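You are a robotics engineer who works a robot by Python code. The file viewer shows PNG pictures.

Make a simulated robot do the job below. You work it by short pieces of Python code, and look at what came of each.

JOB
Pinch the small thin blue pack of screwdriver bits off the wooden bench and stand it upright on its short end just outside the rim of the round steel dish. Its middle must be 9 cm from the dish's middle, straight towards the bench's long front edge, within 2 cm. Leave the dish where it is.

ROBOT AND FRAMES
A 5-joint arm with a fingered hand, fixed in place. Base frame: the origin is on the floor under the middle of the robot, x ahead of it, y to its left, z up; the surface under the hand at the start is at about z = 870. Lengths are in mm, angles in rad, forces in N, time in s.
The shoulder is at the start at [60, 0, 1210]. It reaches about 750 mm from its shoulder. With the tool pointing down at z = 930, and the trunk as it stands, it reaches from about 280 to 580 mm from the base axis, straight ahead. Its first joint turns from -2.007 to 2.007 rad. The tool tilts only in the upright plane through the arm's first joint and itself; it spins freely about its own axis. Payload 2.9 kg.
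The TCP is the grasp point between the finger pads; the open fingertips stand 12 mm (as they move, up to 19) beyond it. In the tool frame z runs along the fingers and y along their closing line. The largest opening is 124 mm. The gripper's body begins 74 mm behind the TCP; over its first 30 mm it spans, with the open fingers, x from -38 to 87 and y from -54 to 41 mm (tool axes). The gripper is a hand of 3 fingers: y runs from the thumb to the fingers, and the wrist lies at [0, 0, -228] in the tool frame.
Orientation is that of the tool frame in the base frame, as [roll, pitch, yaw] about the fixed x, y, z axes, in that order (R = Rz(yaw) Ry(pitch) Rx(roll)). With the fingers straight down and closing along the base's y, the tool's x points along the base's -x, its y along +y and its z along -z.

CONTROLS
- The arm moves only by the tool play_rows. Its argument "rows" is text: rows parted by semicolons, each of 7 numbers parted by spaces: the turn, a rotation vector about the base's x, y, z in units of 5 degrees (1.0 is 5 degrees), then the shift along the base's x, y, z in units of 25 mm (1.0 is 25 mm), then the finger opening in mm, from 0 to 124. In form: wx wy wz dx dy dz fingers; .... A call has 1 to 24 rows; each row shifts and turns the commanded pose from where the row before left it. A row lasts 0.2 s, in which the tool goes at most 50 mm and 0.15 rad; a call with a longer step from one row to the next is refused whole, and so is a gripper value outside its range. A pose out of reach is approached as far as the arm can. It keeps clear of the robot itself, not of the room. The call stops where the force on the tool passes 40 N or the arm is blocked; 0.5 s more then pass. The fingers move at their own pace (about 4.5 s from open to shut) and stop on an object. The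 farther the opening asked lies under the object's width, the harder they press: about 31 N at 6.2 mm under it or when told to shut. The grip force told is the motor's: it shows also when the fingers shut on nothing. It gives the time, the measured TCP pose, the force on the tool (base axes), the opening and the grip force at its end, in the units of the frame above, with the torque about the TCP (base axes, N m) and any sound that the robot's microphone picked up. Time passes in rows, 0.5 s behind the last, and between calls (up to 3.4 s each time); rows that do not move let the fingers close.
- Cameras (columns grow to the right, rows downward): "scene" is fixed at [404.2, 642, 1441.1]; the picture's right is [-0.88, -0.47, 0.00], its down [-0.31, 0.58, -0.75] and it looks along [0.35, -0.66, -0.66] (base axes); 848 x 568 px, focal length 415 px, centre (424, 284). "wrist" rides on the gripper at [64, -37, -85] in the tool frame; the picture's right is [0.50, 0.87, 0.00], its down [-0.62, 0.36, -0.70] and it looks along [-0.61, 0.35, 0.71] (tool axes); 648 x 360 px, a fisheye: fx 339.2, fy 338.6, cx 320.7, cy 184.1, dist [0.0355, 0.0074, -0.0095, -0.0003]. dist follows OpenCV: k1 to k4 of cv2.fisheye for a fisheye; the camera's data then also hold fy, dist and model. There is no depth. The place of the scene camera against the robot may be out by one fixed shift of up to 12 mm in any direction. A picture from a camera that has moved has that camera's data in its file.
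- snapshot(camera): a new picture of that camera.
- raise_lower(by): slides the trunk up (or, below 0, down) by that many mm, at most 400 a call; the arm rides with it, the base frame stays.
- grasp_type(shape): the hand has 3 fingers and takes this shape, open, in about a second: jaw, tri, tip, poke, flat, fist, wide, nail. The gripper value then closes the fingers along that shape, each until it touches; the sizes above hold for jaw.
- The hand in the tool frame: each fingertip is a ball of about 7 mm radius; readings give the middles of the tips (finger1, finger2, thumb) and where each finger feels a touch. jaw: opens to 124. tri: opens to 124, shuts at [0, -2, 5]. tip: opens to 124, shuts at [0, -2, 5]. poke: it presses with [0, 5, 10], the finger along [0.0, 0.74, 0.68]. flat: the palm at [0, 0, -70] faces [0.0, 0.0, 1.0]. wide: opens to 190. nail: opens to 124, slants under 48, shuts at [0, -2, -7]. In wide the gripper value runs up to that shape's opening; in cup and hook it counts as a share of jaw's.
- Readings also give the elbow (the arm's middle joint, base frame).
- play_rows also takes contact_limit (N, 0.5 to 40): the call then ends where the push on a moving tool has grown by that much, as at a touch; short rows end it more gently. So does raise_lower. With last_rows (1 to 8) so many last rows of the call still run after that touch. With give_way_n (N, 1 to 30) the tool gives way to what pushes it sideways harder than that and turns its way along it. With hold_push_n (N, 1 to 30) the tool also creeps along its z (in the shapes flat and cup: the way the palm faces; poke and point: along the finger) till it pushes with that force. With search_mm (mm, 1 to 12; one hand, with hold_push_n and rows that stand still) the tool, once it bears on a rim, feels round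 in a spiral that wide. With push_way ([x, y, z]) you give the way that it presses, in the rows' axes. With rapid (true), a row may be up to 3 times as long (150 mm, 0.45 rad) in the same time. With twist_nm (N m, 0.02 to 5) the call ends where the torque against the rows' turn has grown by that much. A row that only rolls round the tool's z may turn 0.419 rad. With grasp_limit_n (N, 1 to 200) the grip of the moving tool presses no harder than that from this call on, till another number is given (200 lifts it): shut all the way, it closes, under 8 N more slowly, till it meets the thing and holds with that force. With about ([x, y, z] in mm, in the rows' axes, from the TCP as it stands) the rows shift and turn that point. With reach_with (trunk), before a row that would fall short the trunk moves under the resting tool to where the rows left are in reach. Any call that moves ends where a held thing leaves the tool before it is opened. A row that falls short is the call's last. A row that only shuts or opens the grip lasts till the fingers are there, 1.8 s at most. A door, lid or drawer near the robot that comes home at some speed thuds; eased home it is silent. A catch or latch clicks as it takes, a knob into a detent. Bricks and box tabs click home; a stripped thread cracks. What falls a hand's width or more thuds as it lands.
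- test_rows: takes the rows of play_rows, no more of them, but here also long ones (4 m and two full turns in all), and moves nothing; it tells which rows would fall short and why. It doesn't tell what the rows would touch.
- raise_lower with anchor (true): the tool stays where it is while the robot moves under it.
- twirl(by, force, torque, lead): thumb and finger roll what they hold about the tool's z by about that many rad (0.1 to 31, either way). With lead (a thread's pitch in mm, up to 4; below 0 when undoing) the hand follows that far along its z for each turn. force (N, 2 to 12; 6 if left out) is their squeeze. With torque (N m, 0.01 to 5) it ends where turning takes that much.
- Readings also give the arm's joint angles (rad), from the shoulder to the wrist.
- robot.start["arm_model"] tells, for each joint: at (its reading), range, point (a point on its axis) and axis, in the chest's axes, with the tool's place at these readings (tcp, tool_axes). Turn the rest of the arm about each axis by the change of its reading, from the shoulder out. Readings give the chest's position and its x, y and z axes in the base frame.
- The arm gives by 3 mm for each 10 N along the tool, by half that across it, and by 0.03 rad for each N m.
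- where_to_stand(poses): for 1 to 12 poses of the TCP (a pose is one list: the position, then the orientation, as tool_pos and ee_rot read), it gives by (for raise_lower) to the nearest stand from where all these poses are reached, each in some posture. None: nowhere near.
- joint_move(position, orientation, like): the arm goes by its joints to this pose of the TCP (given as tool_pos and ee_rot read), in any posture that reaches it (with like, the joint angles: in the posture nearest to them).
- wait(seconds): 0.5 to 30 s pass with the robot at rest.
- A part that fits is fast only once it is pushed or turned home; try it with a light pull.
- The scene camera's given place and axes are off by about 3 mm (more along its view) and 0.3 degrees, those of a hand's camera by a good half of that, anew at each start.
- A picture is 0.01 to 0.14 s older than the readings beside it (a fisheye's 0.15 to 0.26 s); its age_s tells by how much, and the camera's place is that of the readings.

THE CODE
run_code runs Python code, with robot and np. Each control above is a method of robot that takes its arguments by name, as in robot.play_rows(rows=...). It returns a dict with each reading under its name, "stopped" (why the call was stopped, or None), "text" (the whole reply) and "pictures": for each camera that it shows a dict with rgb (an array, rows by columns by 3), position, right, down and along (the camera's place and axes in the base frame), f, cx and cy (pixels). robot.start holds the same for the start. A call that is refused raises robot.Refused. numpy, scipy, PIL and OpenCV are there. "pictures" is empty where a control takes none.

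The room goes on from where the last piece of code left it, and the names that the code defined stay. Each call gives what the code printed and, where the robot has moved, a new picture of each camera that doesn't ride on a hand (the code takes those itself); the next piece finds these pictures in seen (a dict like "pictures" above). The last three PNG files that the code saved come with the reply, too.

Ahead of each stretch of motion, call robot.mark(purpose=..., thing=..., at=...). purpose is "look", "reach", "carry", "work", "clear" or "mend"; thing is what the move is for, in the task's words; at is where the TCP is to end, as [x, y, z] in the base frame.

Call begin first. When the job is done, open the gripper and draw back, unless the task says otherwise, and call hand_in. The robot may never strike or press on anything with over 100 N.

Request:
begin()

```text
The code runs in /workdir/runs/start0.
clock: 0.0
tool_pos: [339.0, 255.3, 1197.0]
ee_rot: [-3.141, 0.001, -3.141]
wrist_force: [-0.8, 0.9, 0.2]
ft_torque: [-0.01, -0.04, 0.02]
width: 124.0
grip_force: 0.1
shape: jaw
fingertips: [[59.0, 33.1, 4.5], [-59.0, 34.0, 5.4], [0.3, -68.9, 4.6]]
joint angles: [-0.737, 0.426, 0.0, 1.457, 0.0, 1.257, -0.834]
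elbow: [174.2, 99.7, 1463.7]
trunk travel left (down, up): [-751.0, 239.0]
chest position: [0.2, 2.3, 1209.9]
chest axes: [[1.0, 0.0, -0.0002], [0.0, 1.0, -0.0021], [0.0002, 0.0021, 1.0]]
at 0 s; pictures: scene
```

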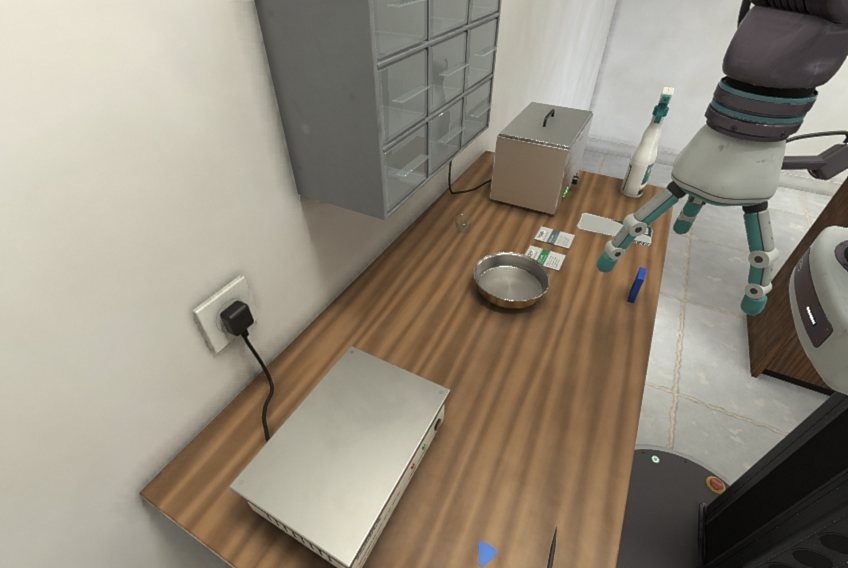

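```python
from PIL import Image
import cv2
print({k:v for k,v in robot.start.items() if k not in('pictures',)})
s=robot.snapshot(camera='scene'); w=robot.snapshot(camera='wrist')
S0=s['pictures']['scene']; W0=w['pictures']['wrist']
print({k:v for k,v in S0.items() if k!='rgb'}); print({k:v for k,v in W0.items() if k!='rgb'})
Image.fromarray(W0['rgb']).resize((1296,720),Image.LANCZOS).save('w0.png')
Image.fromarray(S0['rgb']).crop((450,200,690,360)).resize((1440,960),Image.LANCZOS).save('s0.png')
Image.fromarray(S0['rgb']).crop((610,255,670,315)).resize((960,960),Image.BICUBIC).save('s0b.png')
```

```text
{'stopped': None, 'text': 'clock: 0.0\ntool_pos: [339.0, 255.3, 1197.0]\nee_rot: [-3.141, 0.001, -3.141]\nwrist_force: [-0.8, 0.9, 0.2]\nft_torque: [-0.01, -0.04, 0.02]\nwidth: 124.0\ngrip_force: 0.1\nshape: jaw\nfingertips: [[59.0, 33.1, 4.5], [-59.0, 34.0, 5.4], [0.3, -68.9, 4.6]]\njoint angles: [-0.737, 0.426, 0.0, 1.457, 0.0, 1.257, -0.834]\nelbow: [174.2, 99.7, 1463.7]\ntrunk travel left (down, up): [-751.0, 239.0]\nchest position: [0.2, 2.3, 1209.9]\nchest axes: [[1.0, 0.0, -0.0002], [0.0, 1.0, -0.0021], [0.0002, 0.0021, 1.0]]', 'clock': 0.0, 'tool_pos': [339.0, 255.3, 1197.0], 'ee_rot': [-3.141, 0.001, -3.141], 'wrist_force': [-0.8, 0.9, 0.2], 'ft_torque': [-0.01, -0.04, 0.02], 'width': 124.0, 'grip_force': 0.1, 'shape': 'jaw', 'fingertips': [[59.0, 33.1, 4.5], [-59.0, 34.0, 5.4], [0.3, -68.9, 4.6]], 'joint angles': [-0.737, 0.426, 0.0, 1.457, 0.0, 1.257, -0.834], 'elbow': [174.2, 99.7, 1463.7], 'trunk travel left (down, up)': [-751.0, 239.0], 'chest position': [0.2, 2.3, 1209.9], 'chest axes': [[1.0, 0.0, -0.0002], [0.0, 1.0, -0.0021], [0.0002, 0.0021, 1.0]], 'arm_model': {'at': [-0.73635, 0.42534, 0.0, 1.45822, 0.0, 1.25734, -0.83444], 'range': [[-1.95477, 1.95477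], [-0.31416, 2.70526], [0.0, 0.0], [0.03491, 2.56563], [0.0, 0.0], [-2.00713, 2.00713], [-3.00197, 3.00197]], 'point': [[59.8, -2.3, -99.9], [59.8, -2.5, 0.1], [86.7, 21.8, 80.5], [171.7, 98.6, 254.4], [230.3, 151.6, 263.6], [338.7, 250.0, 216.5], [338.8, 250.2, 146.5]], 'axis': [[0.0002, 0.0021, -1.0], [-0.6717, 0.7409, 0.0014], [0.0, 0.0, 0.0], [-0.6717, 0.7409, 0.0014], [0.0, 0.0, 0.0], [-0.6717, 0.7409, 0.0014], [0.0008, 0.0026, -1.0]], 'slides': [False, False, False, False, False, False, False], 'tcp': [338.9, 250.6, -11.7], 'tool_axes': [[-1.0, 0.0, -0.0008], [0.0, 1.0, 0.0026], [0.0008, 0.0026, -1.0]]}}
{'position': array([ 404.2,  642. , 1441.1]), 'right': array([-0.8816, -0.4719,  0.    ]), 'down': array([-0.311 ,  0.581 , -0.7521]), 'along': array([ 0.3549, -0.6631, -0.659 ]), 'f': 415.1, 'cx': 424.0, 'cy': 284.0, 'age_s': 0.028}
{'position': array([ 275.6,  219.6, 1281.6]), 'right': array([-0.5002,  0.8659, -0.0022]), 'down': array([0.6156, 0.3575, 0.7023]), 'along': array([ 0.6089,  0.3499, -0.7119]), 'f': 339.2, 'cx': 320.7, 'cy': 184.1, 'fy': 338.6, 'dist': array([ 0.0355,  0.0074, -0.0095, -0.0003]), 'model': 'fisheye', 'age_s': 0.17}
at 0 s; pictures: w0.png, s0.png, s0b.png
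```

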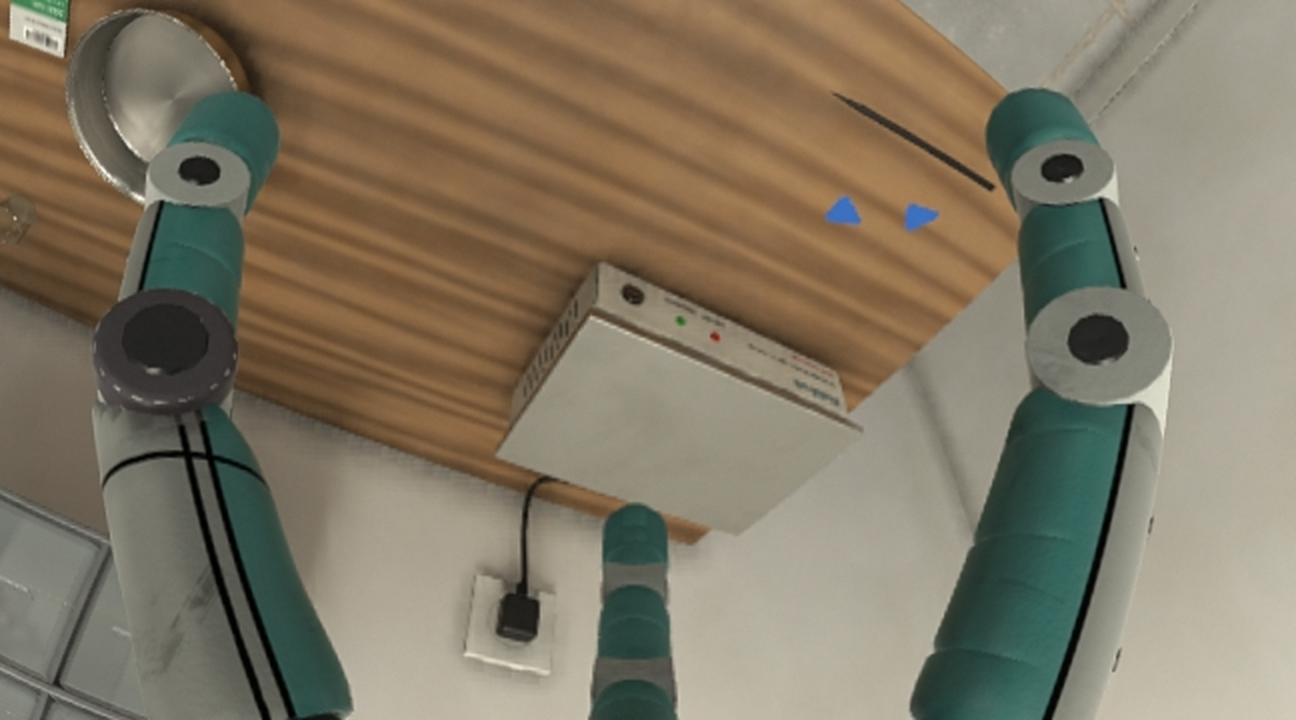

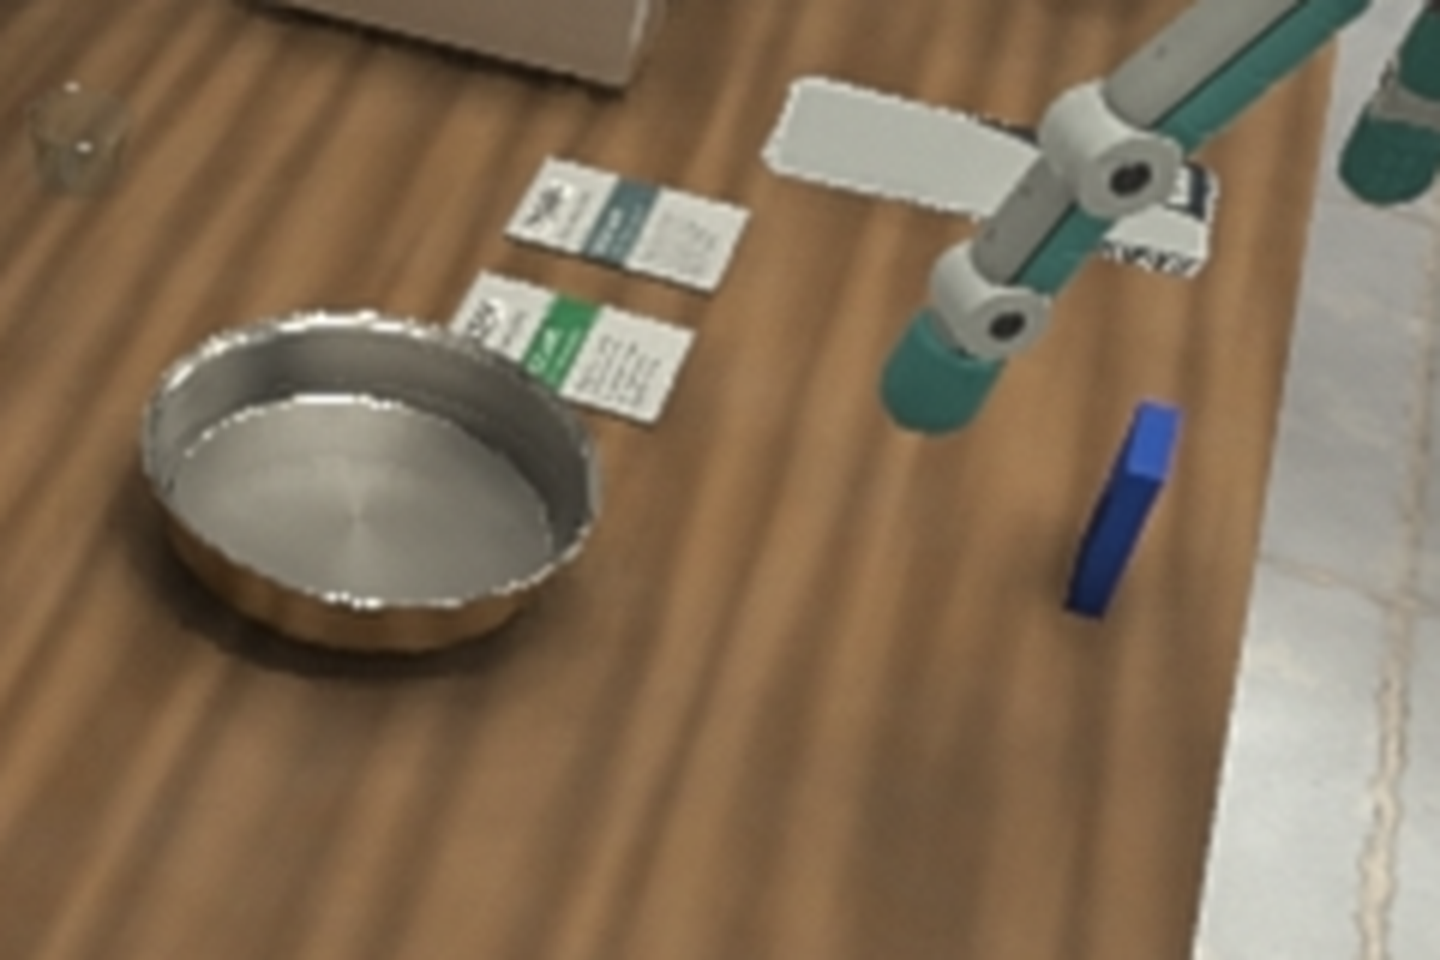

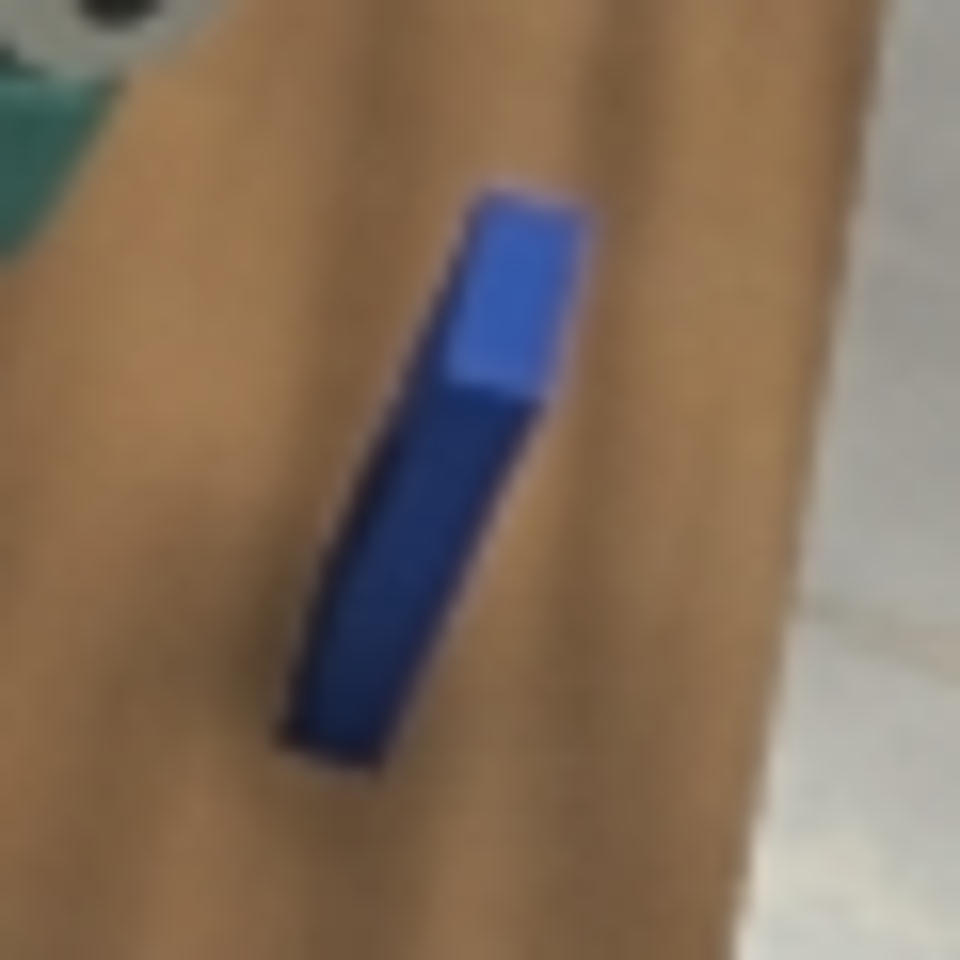

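```python
def ray(c,u,v):
    if c.get('model')=='fisheye':
        K=np.array([[c['f'],0,c['cx']],[0,c['fy'],c['cy']],[0,0,1]])
        x,y=cv2.fisheye.undistortPoints(np.array([[[u,v]]],float),K,np.array(c['dist'],float))[0,0]
    else:
        x=(u-c['cx'])/c['f']; y=(v-c['cy'])/c['f']
    d=x*c['right']+y*c['down']+c['along']; return d/np.linalg.norm(d)
def hit(c,u,v,z):
    d=ray(c,u,v); return c['position']+d*(z-c['position'][2])/d[2]
def proj(c,P):
    P=np.atleast_2d(np.array(P,float))-c['position']
    X=np.stack([P@c['right'],P@c['down'],P@c['along']],1)
    if c.get('model')=='fisheye':
        r=np.hypot(X[:,0],X[:,1]); th=np.arctan2(r,X[:,2]); k=c['dist']
        td=th*(1+k[0]*th**2+k[1]*th**4+k[2]*th**6+k[3]*th**8)
        return np.stack([c['cx']+c['f']*td*X[:,0]/r,c['cy']+c['fy']*td*X[:,1]/r],1)
    return np.stack([c['cx']+c['f']*X[:,0]/X[:,2],c['cy']+c['f']*X[:,1]/X[:,2]],1)
def tri(obs):
    A=np.zeros((3,3));b=np.zeros(3)
    for c,u,v in obs:
        d=ray(c,u,v);M=np.eye(3)-np.outer(d,d);A+=M;b+=M@c['position']
    P=np.linalg.solve(A,b)
    return P,[np.linalg.norm(np.cross(P-c['position'],ray(c,u,v))) for c,u,v in obs]
np.set_printoptions(precision=1,suppress=True)
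def zb(x,y): return 610+x/16-.5,255+y/16-.5
for p in [(285,745),(382,768)]: print('bottom',hit(S0,*zb(*p),870))
for z in (920,925,930,935):
    print(z,[hit(S0,*zb(*p),z) for p in [(445,380),(545,397),(590,205),(482,190)]])
print('edge',[hit(S0,*p,870) for p in [(672,205),(660,295),(649,359),(635,450),(618,565)]])
def za(x,y): return 450+x/6-.5,200+y/6-.5
for z in (890,900,905,910):
    pts=np.array([hit(S0,*za(*p),z) for p in [(143,450),(200,350),(340,313),(480,345),(570,410),(601,490),(560,560),(480,597),(360,606),(240,565),(165,505)]])
    A=np.c_[2*pts[:,:2],np.ones(len(pts))];s_=np.linalg.lstsq(A,(pts[:,:2]**2).sum(1),rcond=None)[0]
    print(z,s_[:2],np.sqrt(s_[2]+s_[0]**2+s_[1]**2))
print('dish bottom centre',hit(S0,*za(357,520),872), hit(W0,176/2,100/2,872))
print(tri([(S0,*za(357,520)),(W0,176/2-.25,100/2-.25)]))
print('tweezer tip',tri([(S0,556,527),(W0,834/2,94/2)]))
print('pick',tri([(S0,486,553),(W0,844/2,213/2)]))
print('box',tri([(S0,352,347),(W0,497/2,455/2)]),tri([(S0,450,390),(W0,591/2,315/2)]),tri([(S0,231,487),(W0,738/2,534/2)]))
print('corner',tri([(S0,140,493),(W0,696/2,545/2)]))
Image.fromarray(S0['rgb']).resize((1696,1136),Image.LANCZOS).save('s0.png')
```

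```text
bottom [330.  -78.5 870. ]
bottom [318.7 -79.8 870. ]
920 [array([328.8, -92.1, 920. ]), array([317.8, -94.4, 920. ]), array([ 317.3, -136.4,  920. ]), array([ 329.5, -133.3,  920. ])]
925 [array([329.5, -85. , 925. ]), array([318.6, -87.3, 925. ]), array([ 318.1, -129. ,  925. ]), array([ 330.3, -125.8,  925. ])]
930 [array([330.3, -78. , 930. ]), array([319.4, -80.3, 930. ]), array([ 318.9, -121.5,  930. ]), array([ 331. , -118.4,  930. ])]
935 [array([331. , -70.9, 935. ]), array([320.3, -73.2, 935. ]), array([ 319.8, -114. ,  935. ]), array([ 331.7, -110.9,  935. ])]
edge [array([ 279.5, -526.6,  870. ]), array([ 274.2, -128.5,  870. ]), array([275.5,  57.2, 870. ]), array([274.7, 242.9, 870. ]), array([273.3, 402.3, 870. ])]
890 [556.4 -23.3] 77.92897818181424
900 [553.6 -11.2] 76.51491579418777
905 [552.2  -5.2] 75.80788460037695
910 [550.9   0.8] 75.10085340657201
dish bottom centre [552.5  -7.6 872. ] [560.   2. 872.]
(array([548.6,  10.1, 887.7]), [np.float64(0.2228813302352707), np.float64(0.22288133023521584)])
tweezer tip (array([349.2, 400.5, 879.8]), [np.float64(0.06682049783187362), np.float64(0.06682049783185555)])
pick (array([415.6, 465.8, 876.2]), [np.float64(0.7257726851098251), np.float64(0.7257726851100571)])
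box (array([695.7, 330.3, 953.9]), [np.float64(1.2049265562426055), np.float64(1.2049265562424714)]) (array([530.8, 329.8, 953.4]), [np.float64(0.44135953954787166), np.float64(0.4413595395478904)]) (array([696.3, 565.7, 953.7]), [np.float64(1.166670178408067), np.float64(1.1666701784081257)])
corner (array([838.1, 616.3, 878.9]), [np.float64(0.29595079109627953), np.float64(0.29595079109629013)])
at 0 s; pictures: s0.png
```

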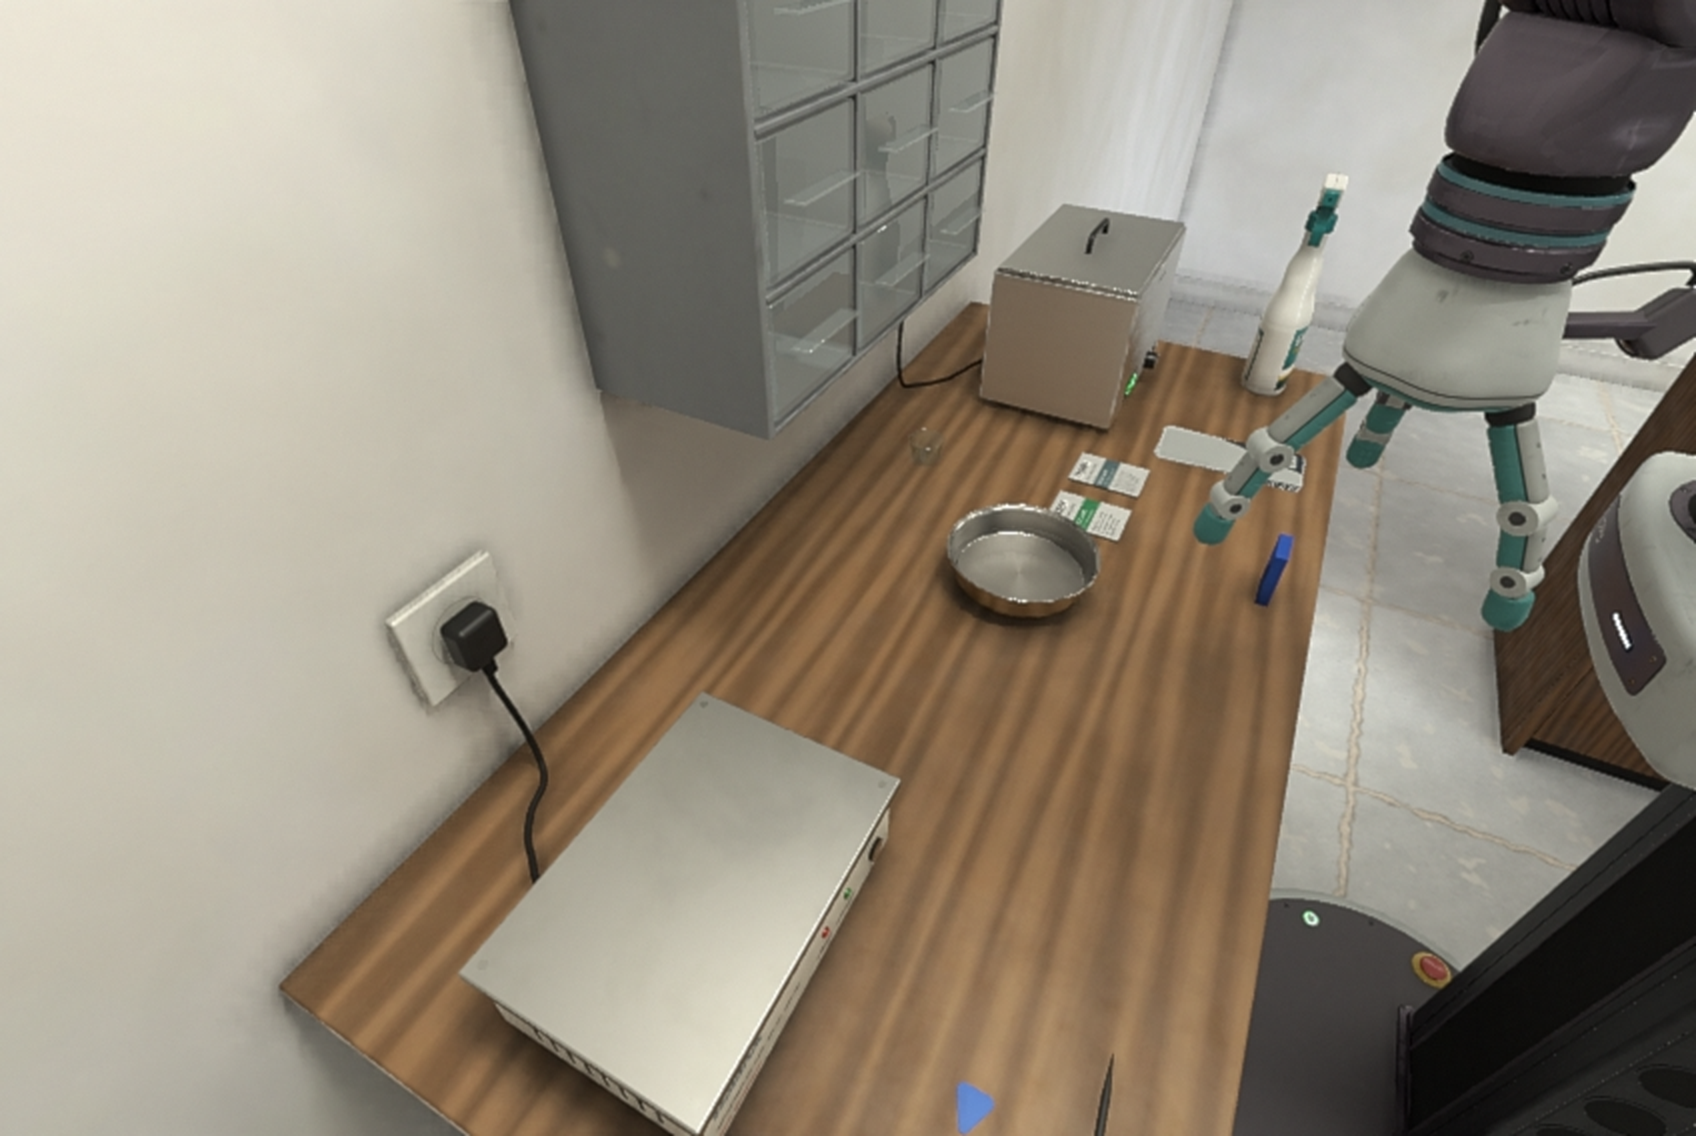

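```python
from scipy.spatial.transform import Rotation as Rot
from PIL import ImageDraw
def tips(r):
    R=Rot.from_euler('xyz',r['ee_rot']).as_matrix()
    return np.array(r['tool_pos'])+np.array(r['fingertips'])@R.T
def zoom(c,box,k,pts=(),name='z.png',lines=(),circ=()):
    im=Image.fromarray(c['rgb']).crop(box).resize(((box[2]-box[0])*k,(box[3]-box[1])*k),Image.BICUBIC)
    d=ImageDraw.Draw(im)
    f=lambda p:((p[0]+.5-box[0])*k,(p[1]+.5-box[1])*k)
    for p in pts:
        x,y=f(p); d.ellipse((x-2,y-2,x+2,y+2),fill='red')
    for l in lines: d.line([f(p) for p in l],fill='yellow',width=1)
    for p,r_ in circ:
        x,y=f(p); d.ellipse((x-r_*k,y-r_*k,x+r_*k,y+r_*k),outline='red')
    im.save(name)
T=tips(robot.start); pp=proj(S0,T); print(T,pp)
zoom(S0,(580,180,800,330),6,pp,'z.png',circ=[(p,7*415/((t-S0['position'])@S0['along'])) for p,t in zip(pp,T)])
pw=proj(W0,T)
zoom(W0,(0,0,648,360),2,pw,'w0.png',circ=[(p,7*339/np.linalg.norm(t-W0['position'])) for p,t in zip(pw,T)])
def mk(d,rot,n,g,g0=None):
    t=np.linspace(0,1,n+1); s=t*t*(3-2*t); ds=np.diff(s)
    out=[]
    for i,a in enumerate(ds):
        v=np.r_[np.array(rot,float)*a/5,np.array(d,float)*a/25]
        gg=g if g0 is None else g0+(g-g0)*t[i+1]
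        out.append(' '.join('%.4f'%x for x in v)+' %.1f'%gg)
    return '; '.join(out)
print(robot.test_rows(rows=mk(np.array([328,-95,1000])-robot.start['tool_pos'],[0,0,-90],17,50))['text'])
```

```text
[[ 280.   288.4 1192.4]
 [ 398.   289.3 1191.6]
 [ 338.7  186.4 1192.4]] [[747.8 307.7]
 [604.2 267.9]
 [679.7 230.2]]
every row is in reach
fingertips at the last pose, as now bent (base frame): [[362.0, -37.0, 995.0], [362.0, -155.0, 995.0], [259.0, -96.0, 995.0]]
at 0 s; pictures: scene, z.png, w0.png
```

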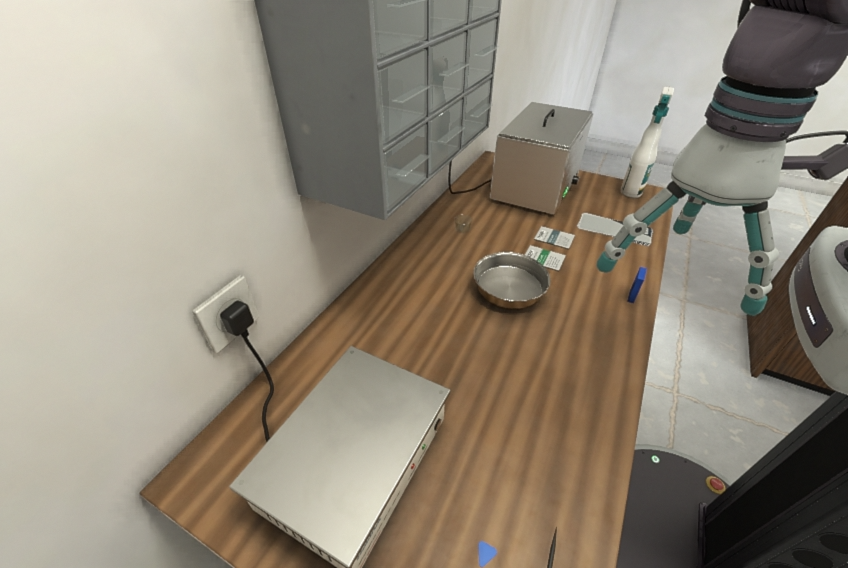

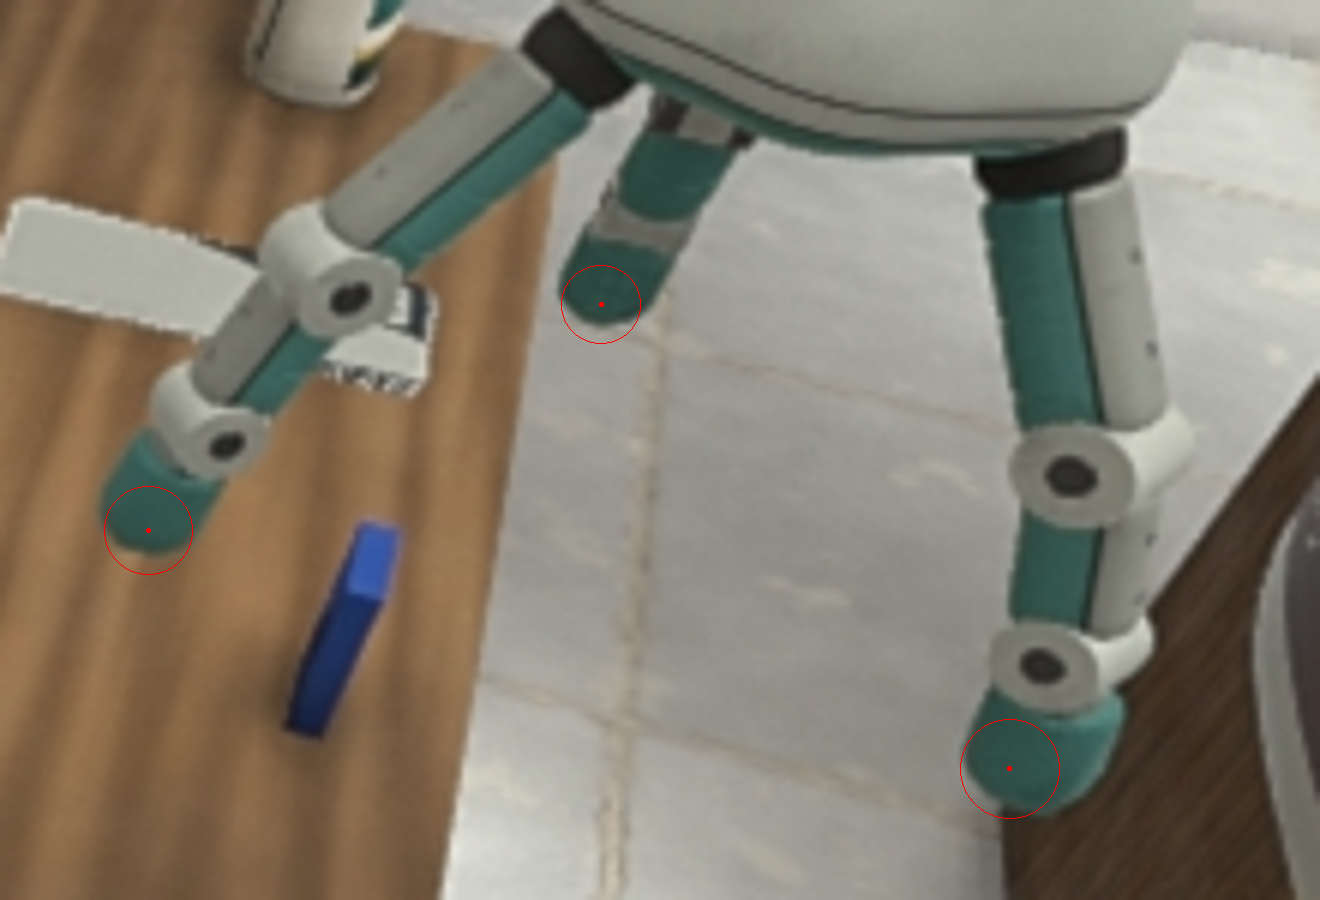

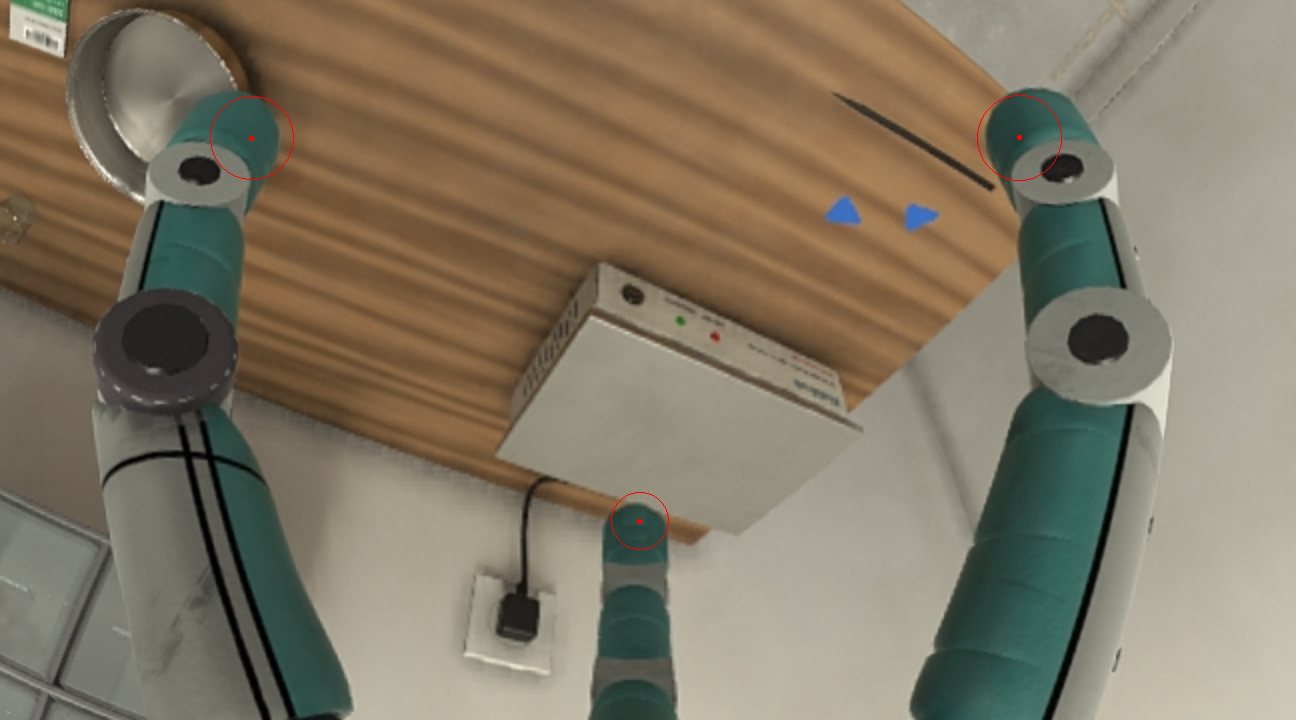

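```python
goal=np.array([328,-75,995.])
robot.mark(purpose='reach',thing='blue pack of screwdriver bits',at=goal.tolist())
r=robot.play_rows(rows=mk(goal-robot.start['tool_pos'],[0,0,-90],17,54))
print(r['text'])
W1=robot.snapshot(camera='wrist')['pictures']['wrist']; s=robot.snapshot(camera='scene'); S1=s['pictures']['scene']; r1=r
print(s['text'])
Image.fromarray(W1['rgb']).resize((1296,720),Image.LANCZOS).save('w1.png')
```

```text
clock: 3.8
tool_pos: [329.0, -76.0, 995.9]
ee_rot: [-3.137, -0.001, 1.573]
wrist_force: [0.3, 0.4, 0.0]
ft_torque: [0.02, -0.03, 0.02]
width: 54.5
grip_force: 0.0
shape: jaw
fingertips: [[28.6, 17.1, 5.2], [-28.8, 16.4, 4.5], [-0.1, -33.8, 5.0]]
joint angles: [0.278, 0.595, 0.0, 2.299, 0.0, 0.251, -0.278]
elbow: [243.7, -51.8, 1434.0]
joints allow a turn about the tool's z of: [3.142, -2.618]
trunk travel left (down, up): [-751.0, 239.0]
chest position: [1.5, 1.2, 1210.5]
chest axes: [[1.0, 0.0, -0.0005], [0.0, 1.0, -0.0006], [0.0005, 0.0006, 1.0]]
taken
at 4 s; pictures: scene, w1.png
```

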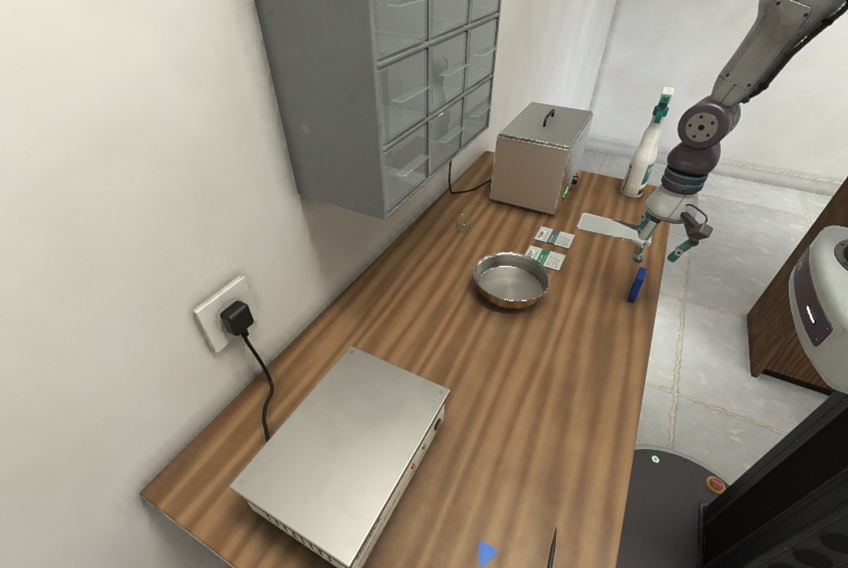

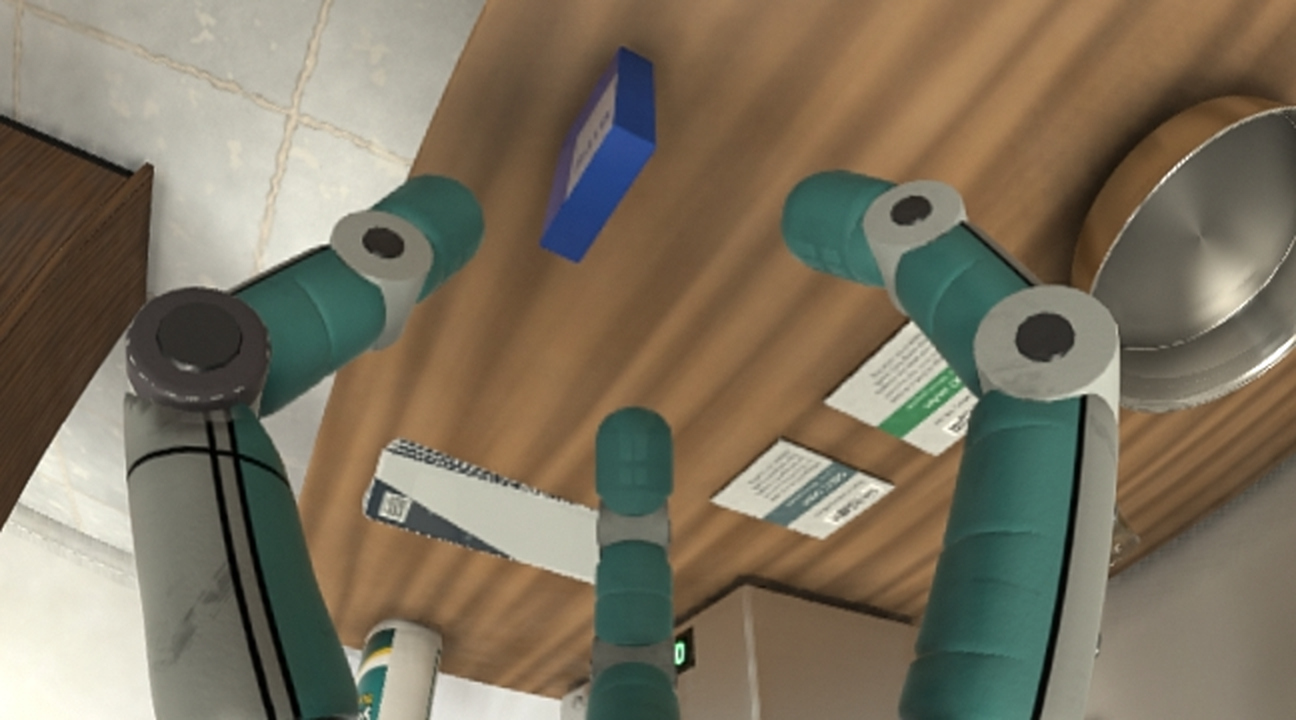

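```python
W1=robot.snapshot(camera='wrist')['pictures']['wrist']
print({k:v for k,v in W1.items() if k!='rgb'})
zoom(W1,(240,15,360,140),8,name='z.png')
zoom(W1,(510,35,648,220),6,name='z2.png')
zoom(W0,(20,0,140,110),8,name='z3.png')
```

```text
{'position': array([ 291.5,  -10.9, 1080.9]), 'right': array([ 0.9,  0.5, -0. ]), 'down': array([ 0.4, -0.6,  0.7]), 'along': array([ 0.3, -0.6, -0.7]), 'f': 339.2, 'cx': 320.7, 'cy': 184.1, 'fy': 338.6, 'dist': array([ 0.,  0., -0., -0.]), 'model': 'fisheye', 'age_s': 0.18}
at 4 s; pictures: z.png, z2.png, z3.png
```

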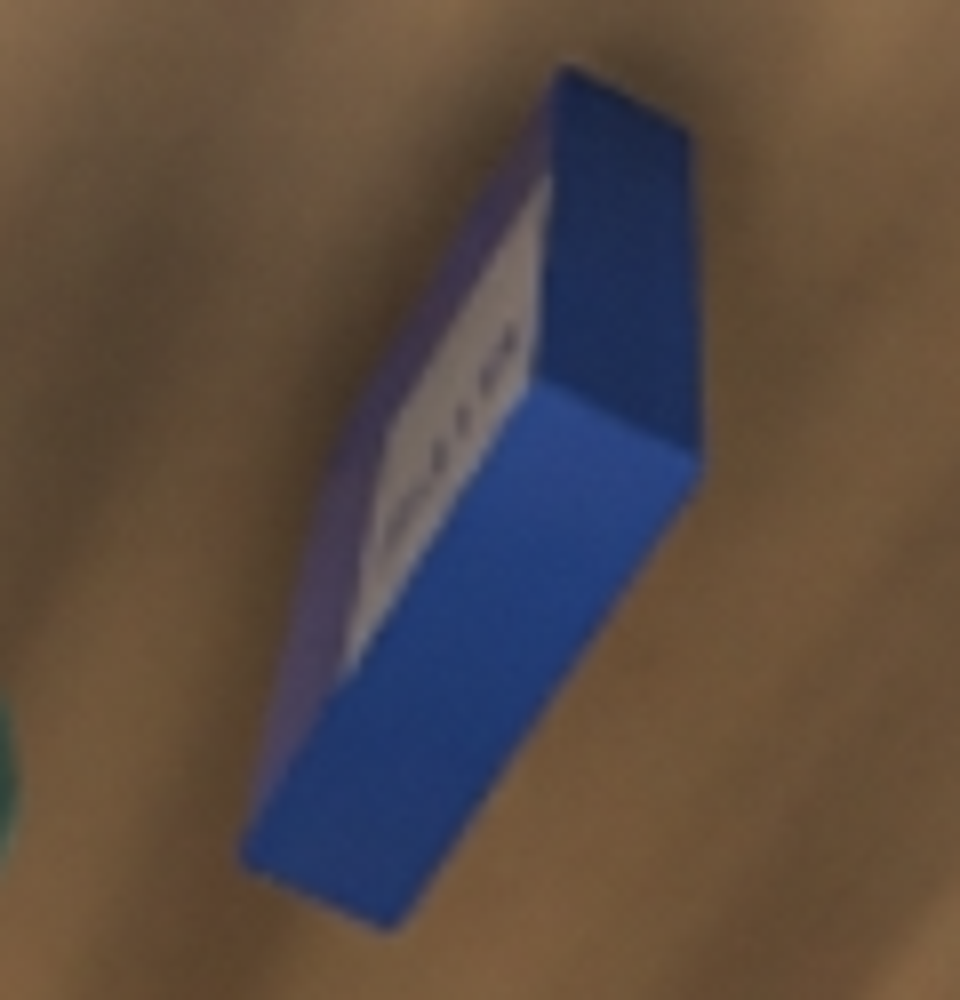

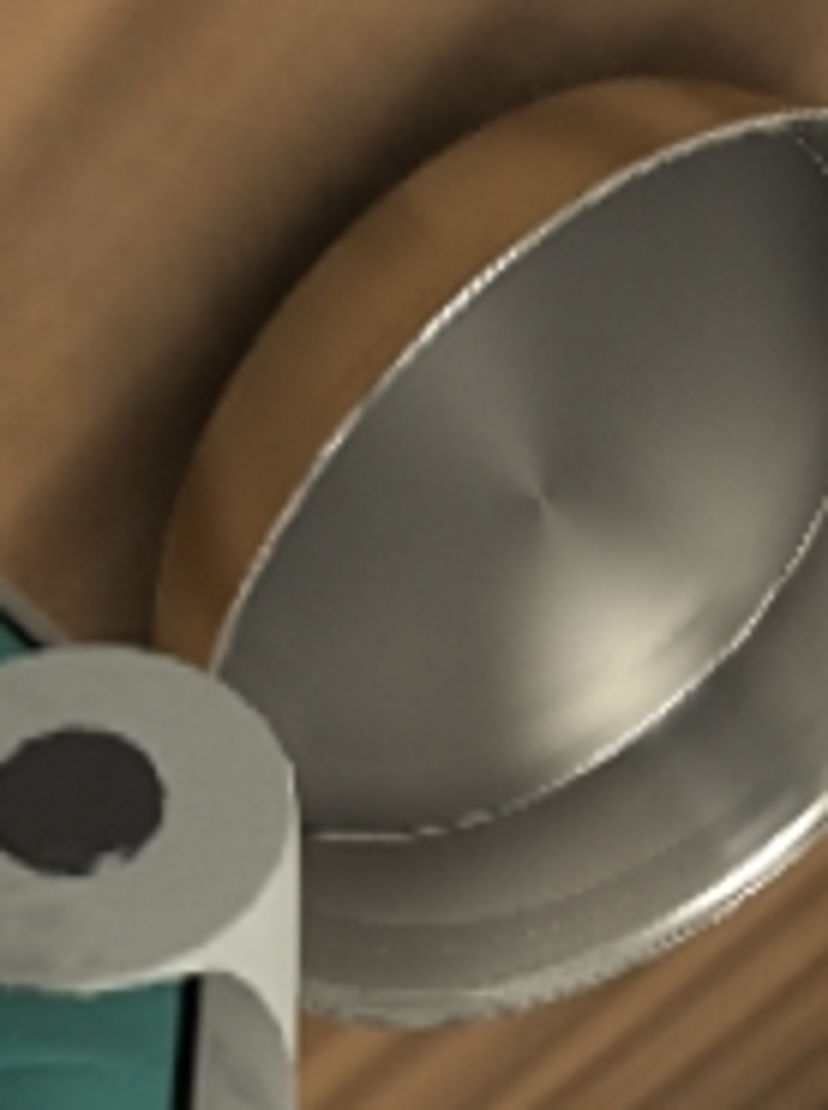

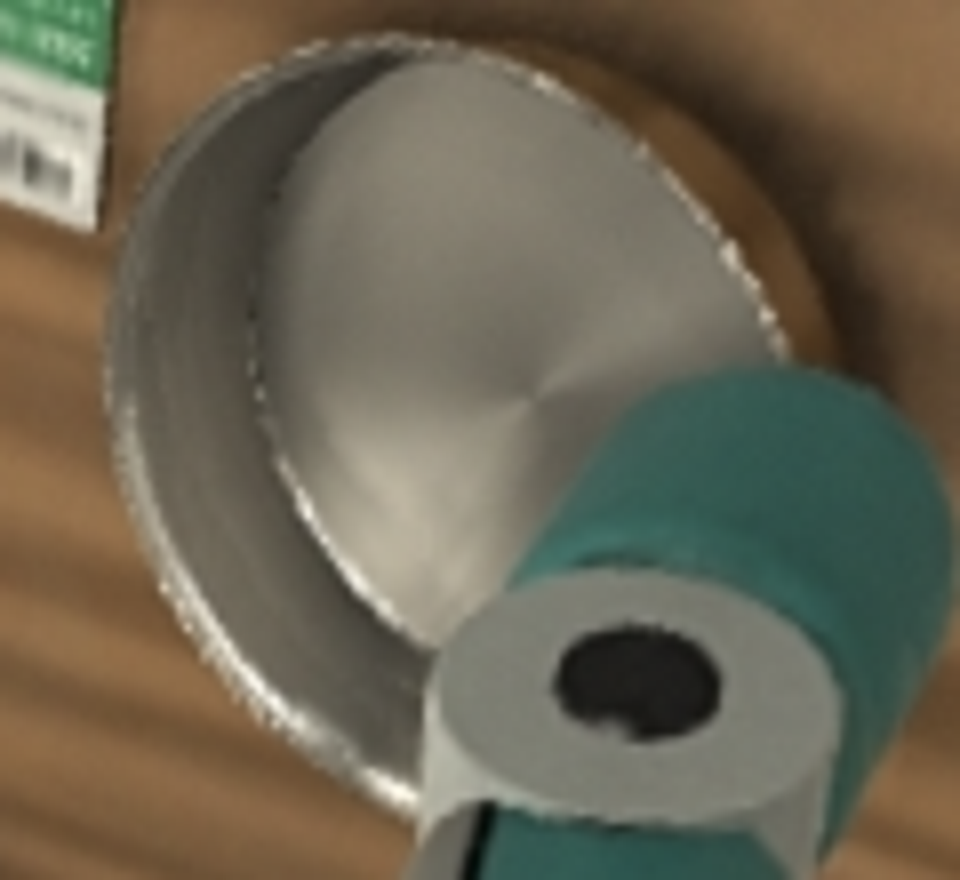

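```python
from scipy.optimize import least_squares
def Z(box,k): return lambda x,y:(box[0]+x/k-.5,box[1]+y/k-.5)
a=Z((240,15),8); b=Z((510,35),6); c=Z((20,0),8)
print('dish ctr',tri([(W1,*b(543,503)),(W0,*c(532,398))]),tri([(W1,*b(543,503)),(S0,*za(357,520))]))
print('card corner',tri([(W1,936/2-.5,456/2-.5),(W0,*c(97,232))]))
top=[(538,378),(703,460),(392,938),(238,862)]
topS=[(545,397),(445,380),(482,190),(590,205)]
for p,q in zip(top,topS): print(tri([(W1,*a(*p)),(S0,*zb(*q))]))
for p,q in zip([(563,62),(690,130)],[(382,768),(285,745)]): print(tri([(W1,*a(*p)),(S0,*zb(*q))]))
def corners(x,z0):
    cx,cy,yaw,t,w,h=x
    R=Rot.from_euler('z',yaw).as_matrix()
    L=np.array([[-t/2,w/2,h],[t/2,w/2,h],[t/2,-w/2,h],[-t/2,-w/2,h],[-t/2,w/2,0],[t/2,w/2,0],[t/2,-w/2,0],[-t/2,-w/2,0]])
    return L@R.T+[cx,cy,z0]
obs1=np.array([a(*p) for p in top+[(563,62),(690,130)]])
for z0 in (866,870,874,878):
    f=least_squares(lambda x:(proj(W1,corners(x,z0)[:6])-obs1).ravel(),[325,-100,0,11,40,60])
    print(z0,f.x,np.degrees(f.x[2]),f.cost)
rim1=[b(*p) for p in [(215,665),(262,555),(335,440),(430,330),(520,247),(620,180),(720,133),(800,113),(420,1018),(560,990),(680,932),(800,840)]]
rim0=[c(*p) for p in [(785,350),(730,255),(640,145),(540,78),(400,38),(300,52),(200,115),(130,230),(108,380),(135,520),(200,640),(290,735),(400,805)]]
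def rimres(x):
    o=[]
    for C,ps in((W1,rim1),(W0,rim0)):
        o+= [np.linalg.norm(hit(C,*p,x[2])[:2]-x[:2])-x[3] for p in ps]
    return o
f=least_squares(rimres,[552,0,905,75]);print('rim',f.x,f.fun)
print('edge',[hit(W1,x/2,y/2,870) for x,y in[(487,2),(415,165),(335,380),(303,490)]],[hit(W0,x/2,y/2,870) for x,y in[(903,2),(1005,92)]])
```

```text
dish ctr (array([551.3,   5.4, 883.7]), [np.float64(0.6418843347776173), np.float64(0.6418843347778972)]) (array([549.6,   5.8, 884. ]), [np.float64(0.27781781570929137), np.float64(0.27781781570921726)])
card corner (array([ 612.1, -179.6,  815.4]), [np.float64(22.915411809260323), np.float64(22.915411809260384)])
(array([319.1, -70.5, 936.1]), [np.float64(1.5704477979407514), np.float64(1.570447797940706)])
(array([329.9, -70.9, 934.3]), [np.float64(1.151167950803772), np.float64(1.1511679508036536)])
(array([ 330.4, -112.5,  933. ]), [np.float64(1.3460290476362482), np.float64(1.3460290476361791)])
(array([ 318.6, -109.7,  936.7]), [np.float64(1.8831899716274512), np.float64(1.883189971627424)])
(array([318.4, -70. , 877.1]), [np.float64(1.512069020740723), np.float64(1.5120690207408598)])
(array([329.5, -70.4, 875.7]), [np.float64(1.3202386525716279), np.float64(1.3202386525715109)])
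866 [324.3 -93.3  -0.   11.6  41.3  63.1] -0.29338233133551583 0.5750407589336338
870 [323.7 -91.7  -0.   11.4  40.5  61.9] -0.29338235416476116 0.5750407589336226
874 [323.1 -90.2  -0.   11.2  39.7  60.8] -0.2933823479994011 0.575040758933623
878 [322.5 -88.7  -0.   11.   39.   59.6] -0.29338234490977805 0.5750407589336489
rim [552.    4.9 911.6  75. ] [-0.7 -0.3 -0.2 -0.2  0.2  0.3  0.8  1.3 -1.1 -0.4 -0.2 -0.7 -0.5 -1.
 -0.1 -0.1  0.3  0.2 -0.1 -0.3  0.4  1.4  1.2  0.3 -0.3]
edge [array([275.1, -78.5, 870. ]), array([ 274.9, -143.7,  870. ]), array([ 273.2, -270.7,  870. ]), array([ 272.5, -379.3,  870. ])] [array([276.4, 402.7, 870. ]), array([278.4, 502.6, 870. ])]
at 4 s; pictures: none, as the robot has not moved
```

```python
def rows_from(P,G):
    D=np.diff(np.array(P),axis=0)/25
    G=np.broadcast_to(G,(len(D),))
    return '; '.join('0 0 0 %.4f %.4f %.4f %.1f'%(*d,g) for d,g in zip(D,G))
sm=lambda t:(lambda u:u*u*(3-2*u))(np.clip(t,0,1))
p0=np.array([328.5,-75.5,995.5]); goal=np.array([327.8,-90.5,928.5])
t=np.linspace(0,1,9)
P=np.c_[p0[0]+(goal[0]-p0[0])*sm(t*1.8),p0[1]+(goal[1]-p0[1])*sm(t*1.8),p0[2]+(goal[2]-p0[2])*sm(t)]
robot.mark(purpose='reach',thing='blue pack of screwdriver bits',at=goal.tolist())
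r=robot.play_rows(rows=rows_from(P,44)); print(r['text']); r2=r
W2=robot.snapshot(camera='wrist')['pictures']['wrist']; S2=robot.snapshot(camera='scene')['pictures']['scene']
C=corners([323.1,-90.2,-0.005,11.2,39.7,60.8],874)
zoom(W2,(200,30,440,230),5,proj(W2,C),'z.png',circ=[(p,7*339/np.linalg.norm(t-W2['position'])) for p,t in zip(proj(W2,tips(r)),tips(r))])
zoom(S2,(590,230,690,320),10,name='z2.png')
print(tips(r))
```

```text
clock: 6.0
tool_pos: [327.6, -91.0, 928.3]
ee_rot: [-3.137, 0.001, 1.573]
wrist_force: [-0.3, -0.1, 0.5]
ft_torque: [-0.03, 0.0, 0.02]
width: 42.4
grip_force: 0.0
shape: jaw
fingertips: [[24.0, 14.3, 5.7], [-24.1, 14.2, 4.9], [-0.1, -29.3, 4.5]]
joint angles: [0.328, 0.841, 0.0, 2.26, 0.0, 0.044, -0.332]
elbow: [287.4, -77.5, 1379.8]
joints allow a turn about the tool's z of: [3.316, -2.618]
trunk travel left (down, up): [-751.0, 239.0]
chest position: [1.6, 1.2, 1210.5]
chest axes: [[1.0, 0.0, -0.0006], [0.0, 1.0, -0.0006], [0.0006, 0.0006, 1.0]]
[[ 341.8  -67.   922.5]
 [ 341.8 -115.1  923.4]
 [ 298.3  -91.2  923.9]]
at 6 s; pictures: scene, z.png, z2.png
```

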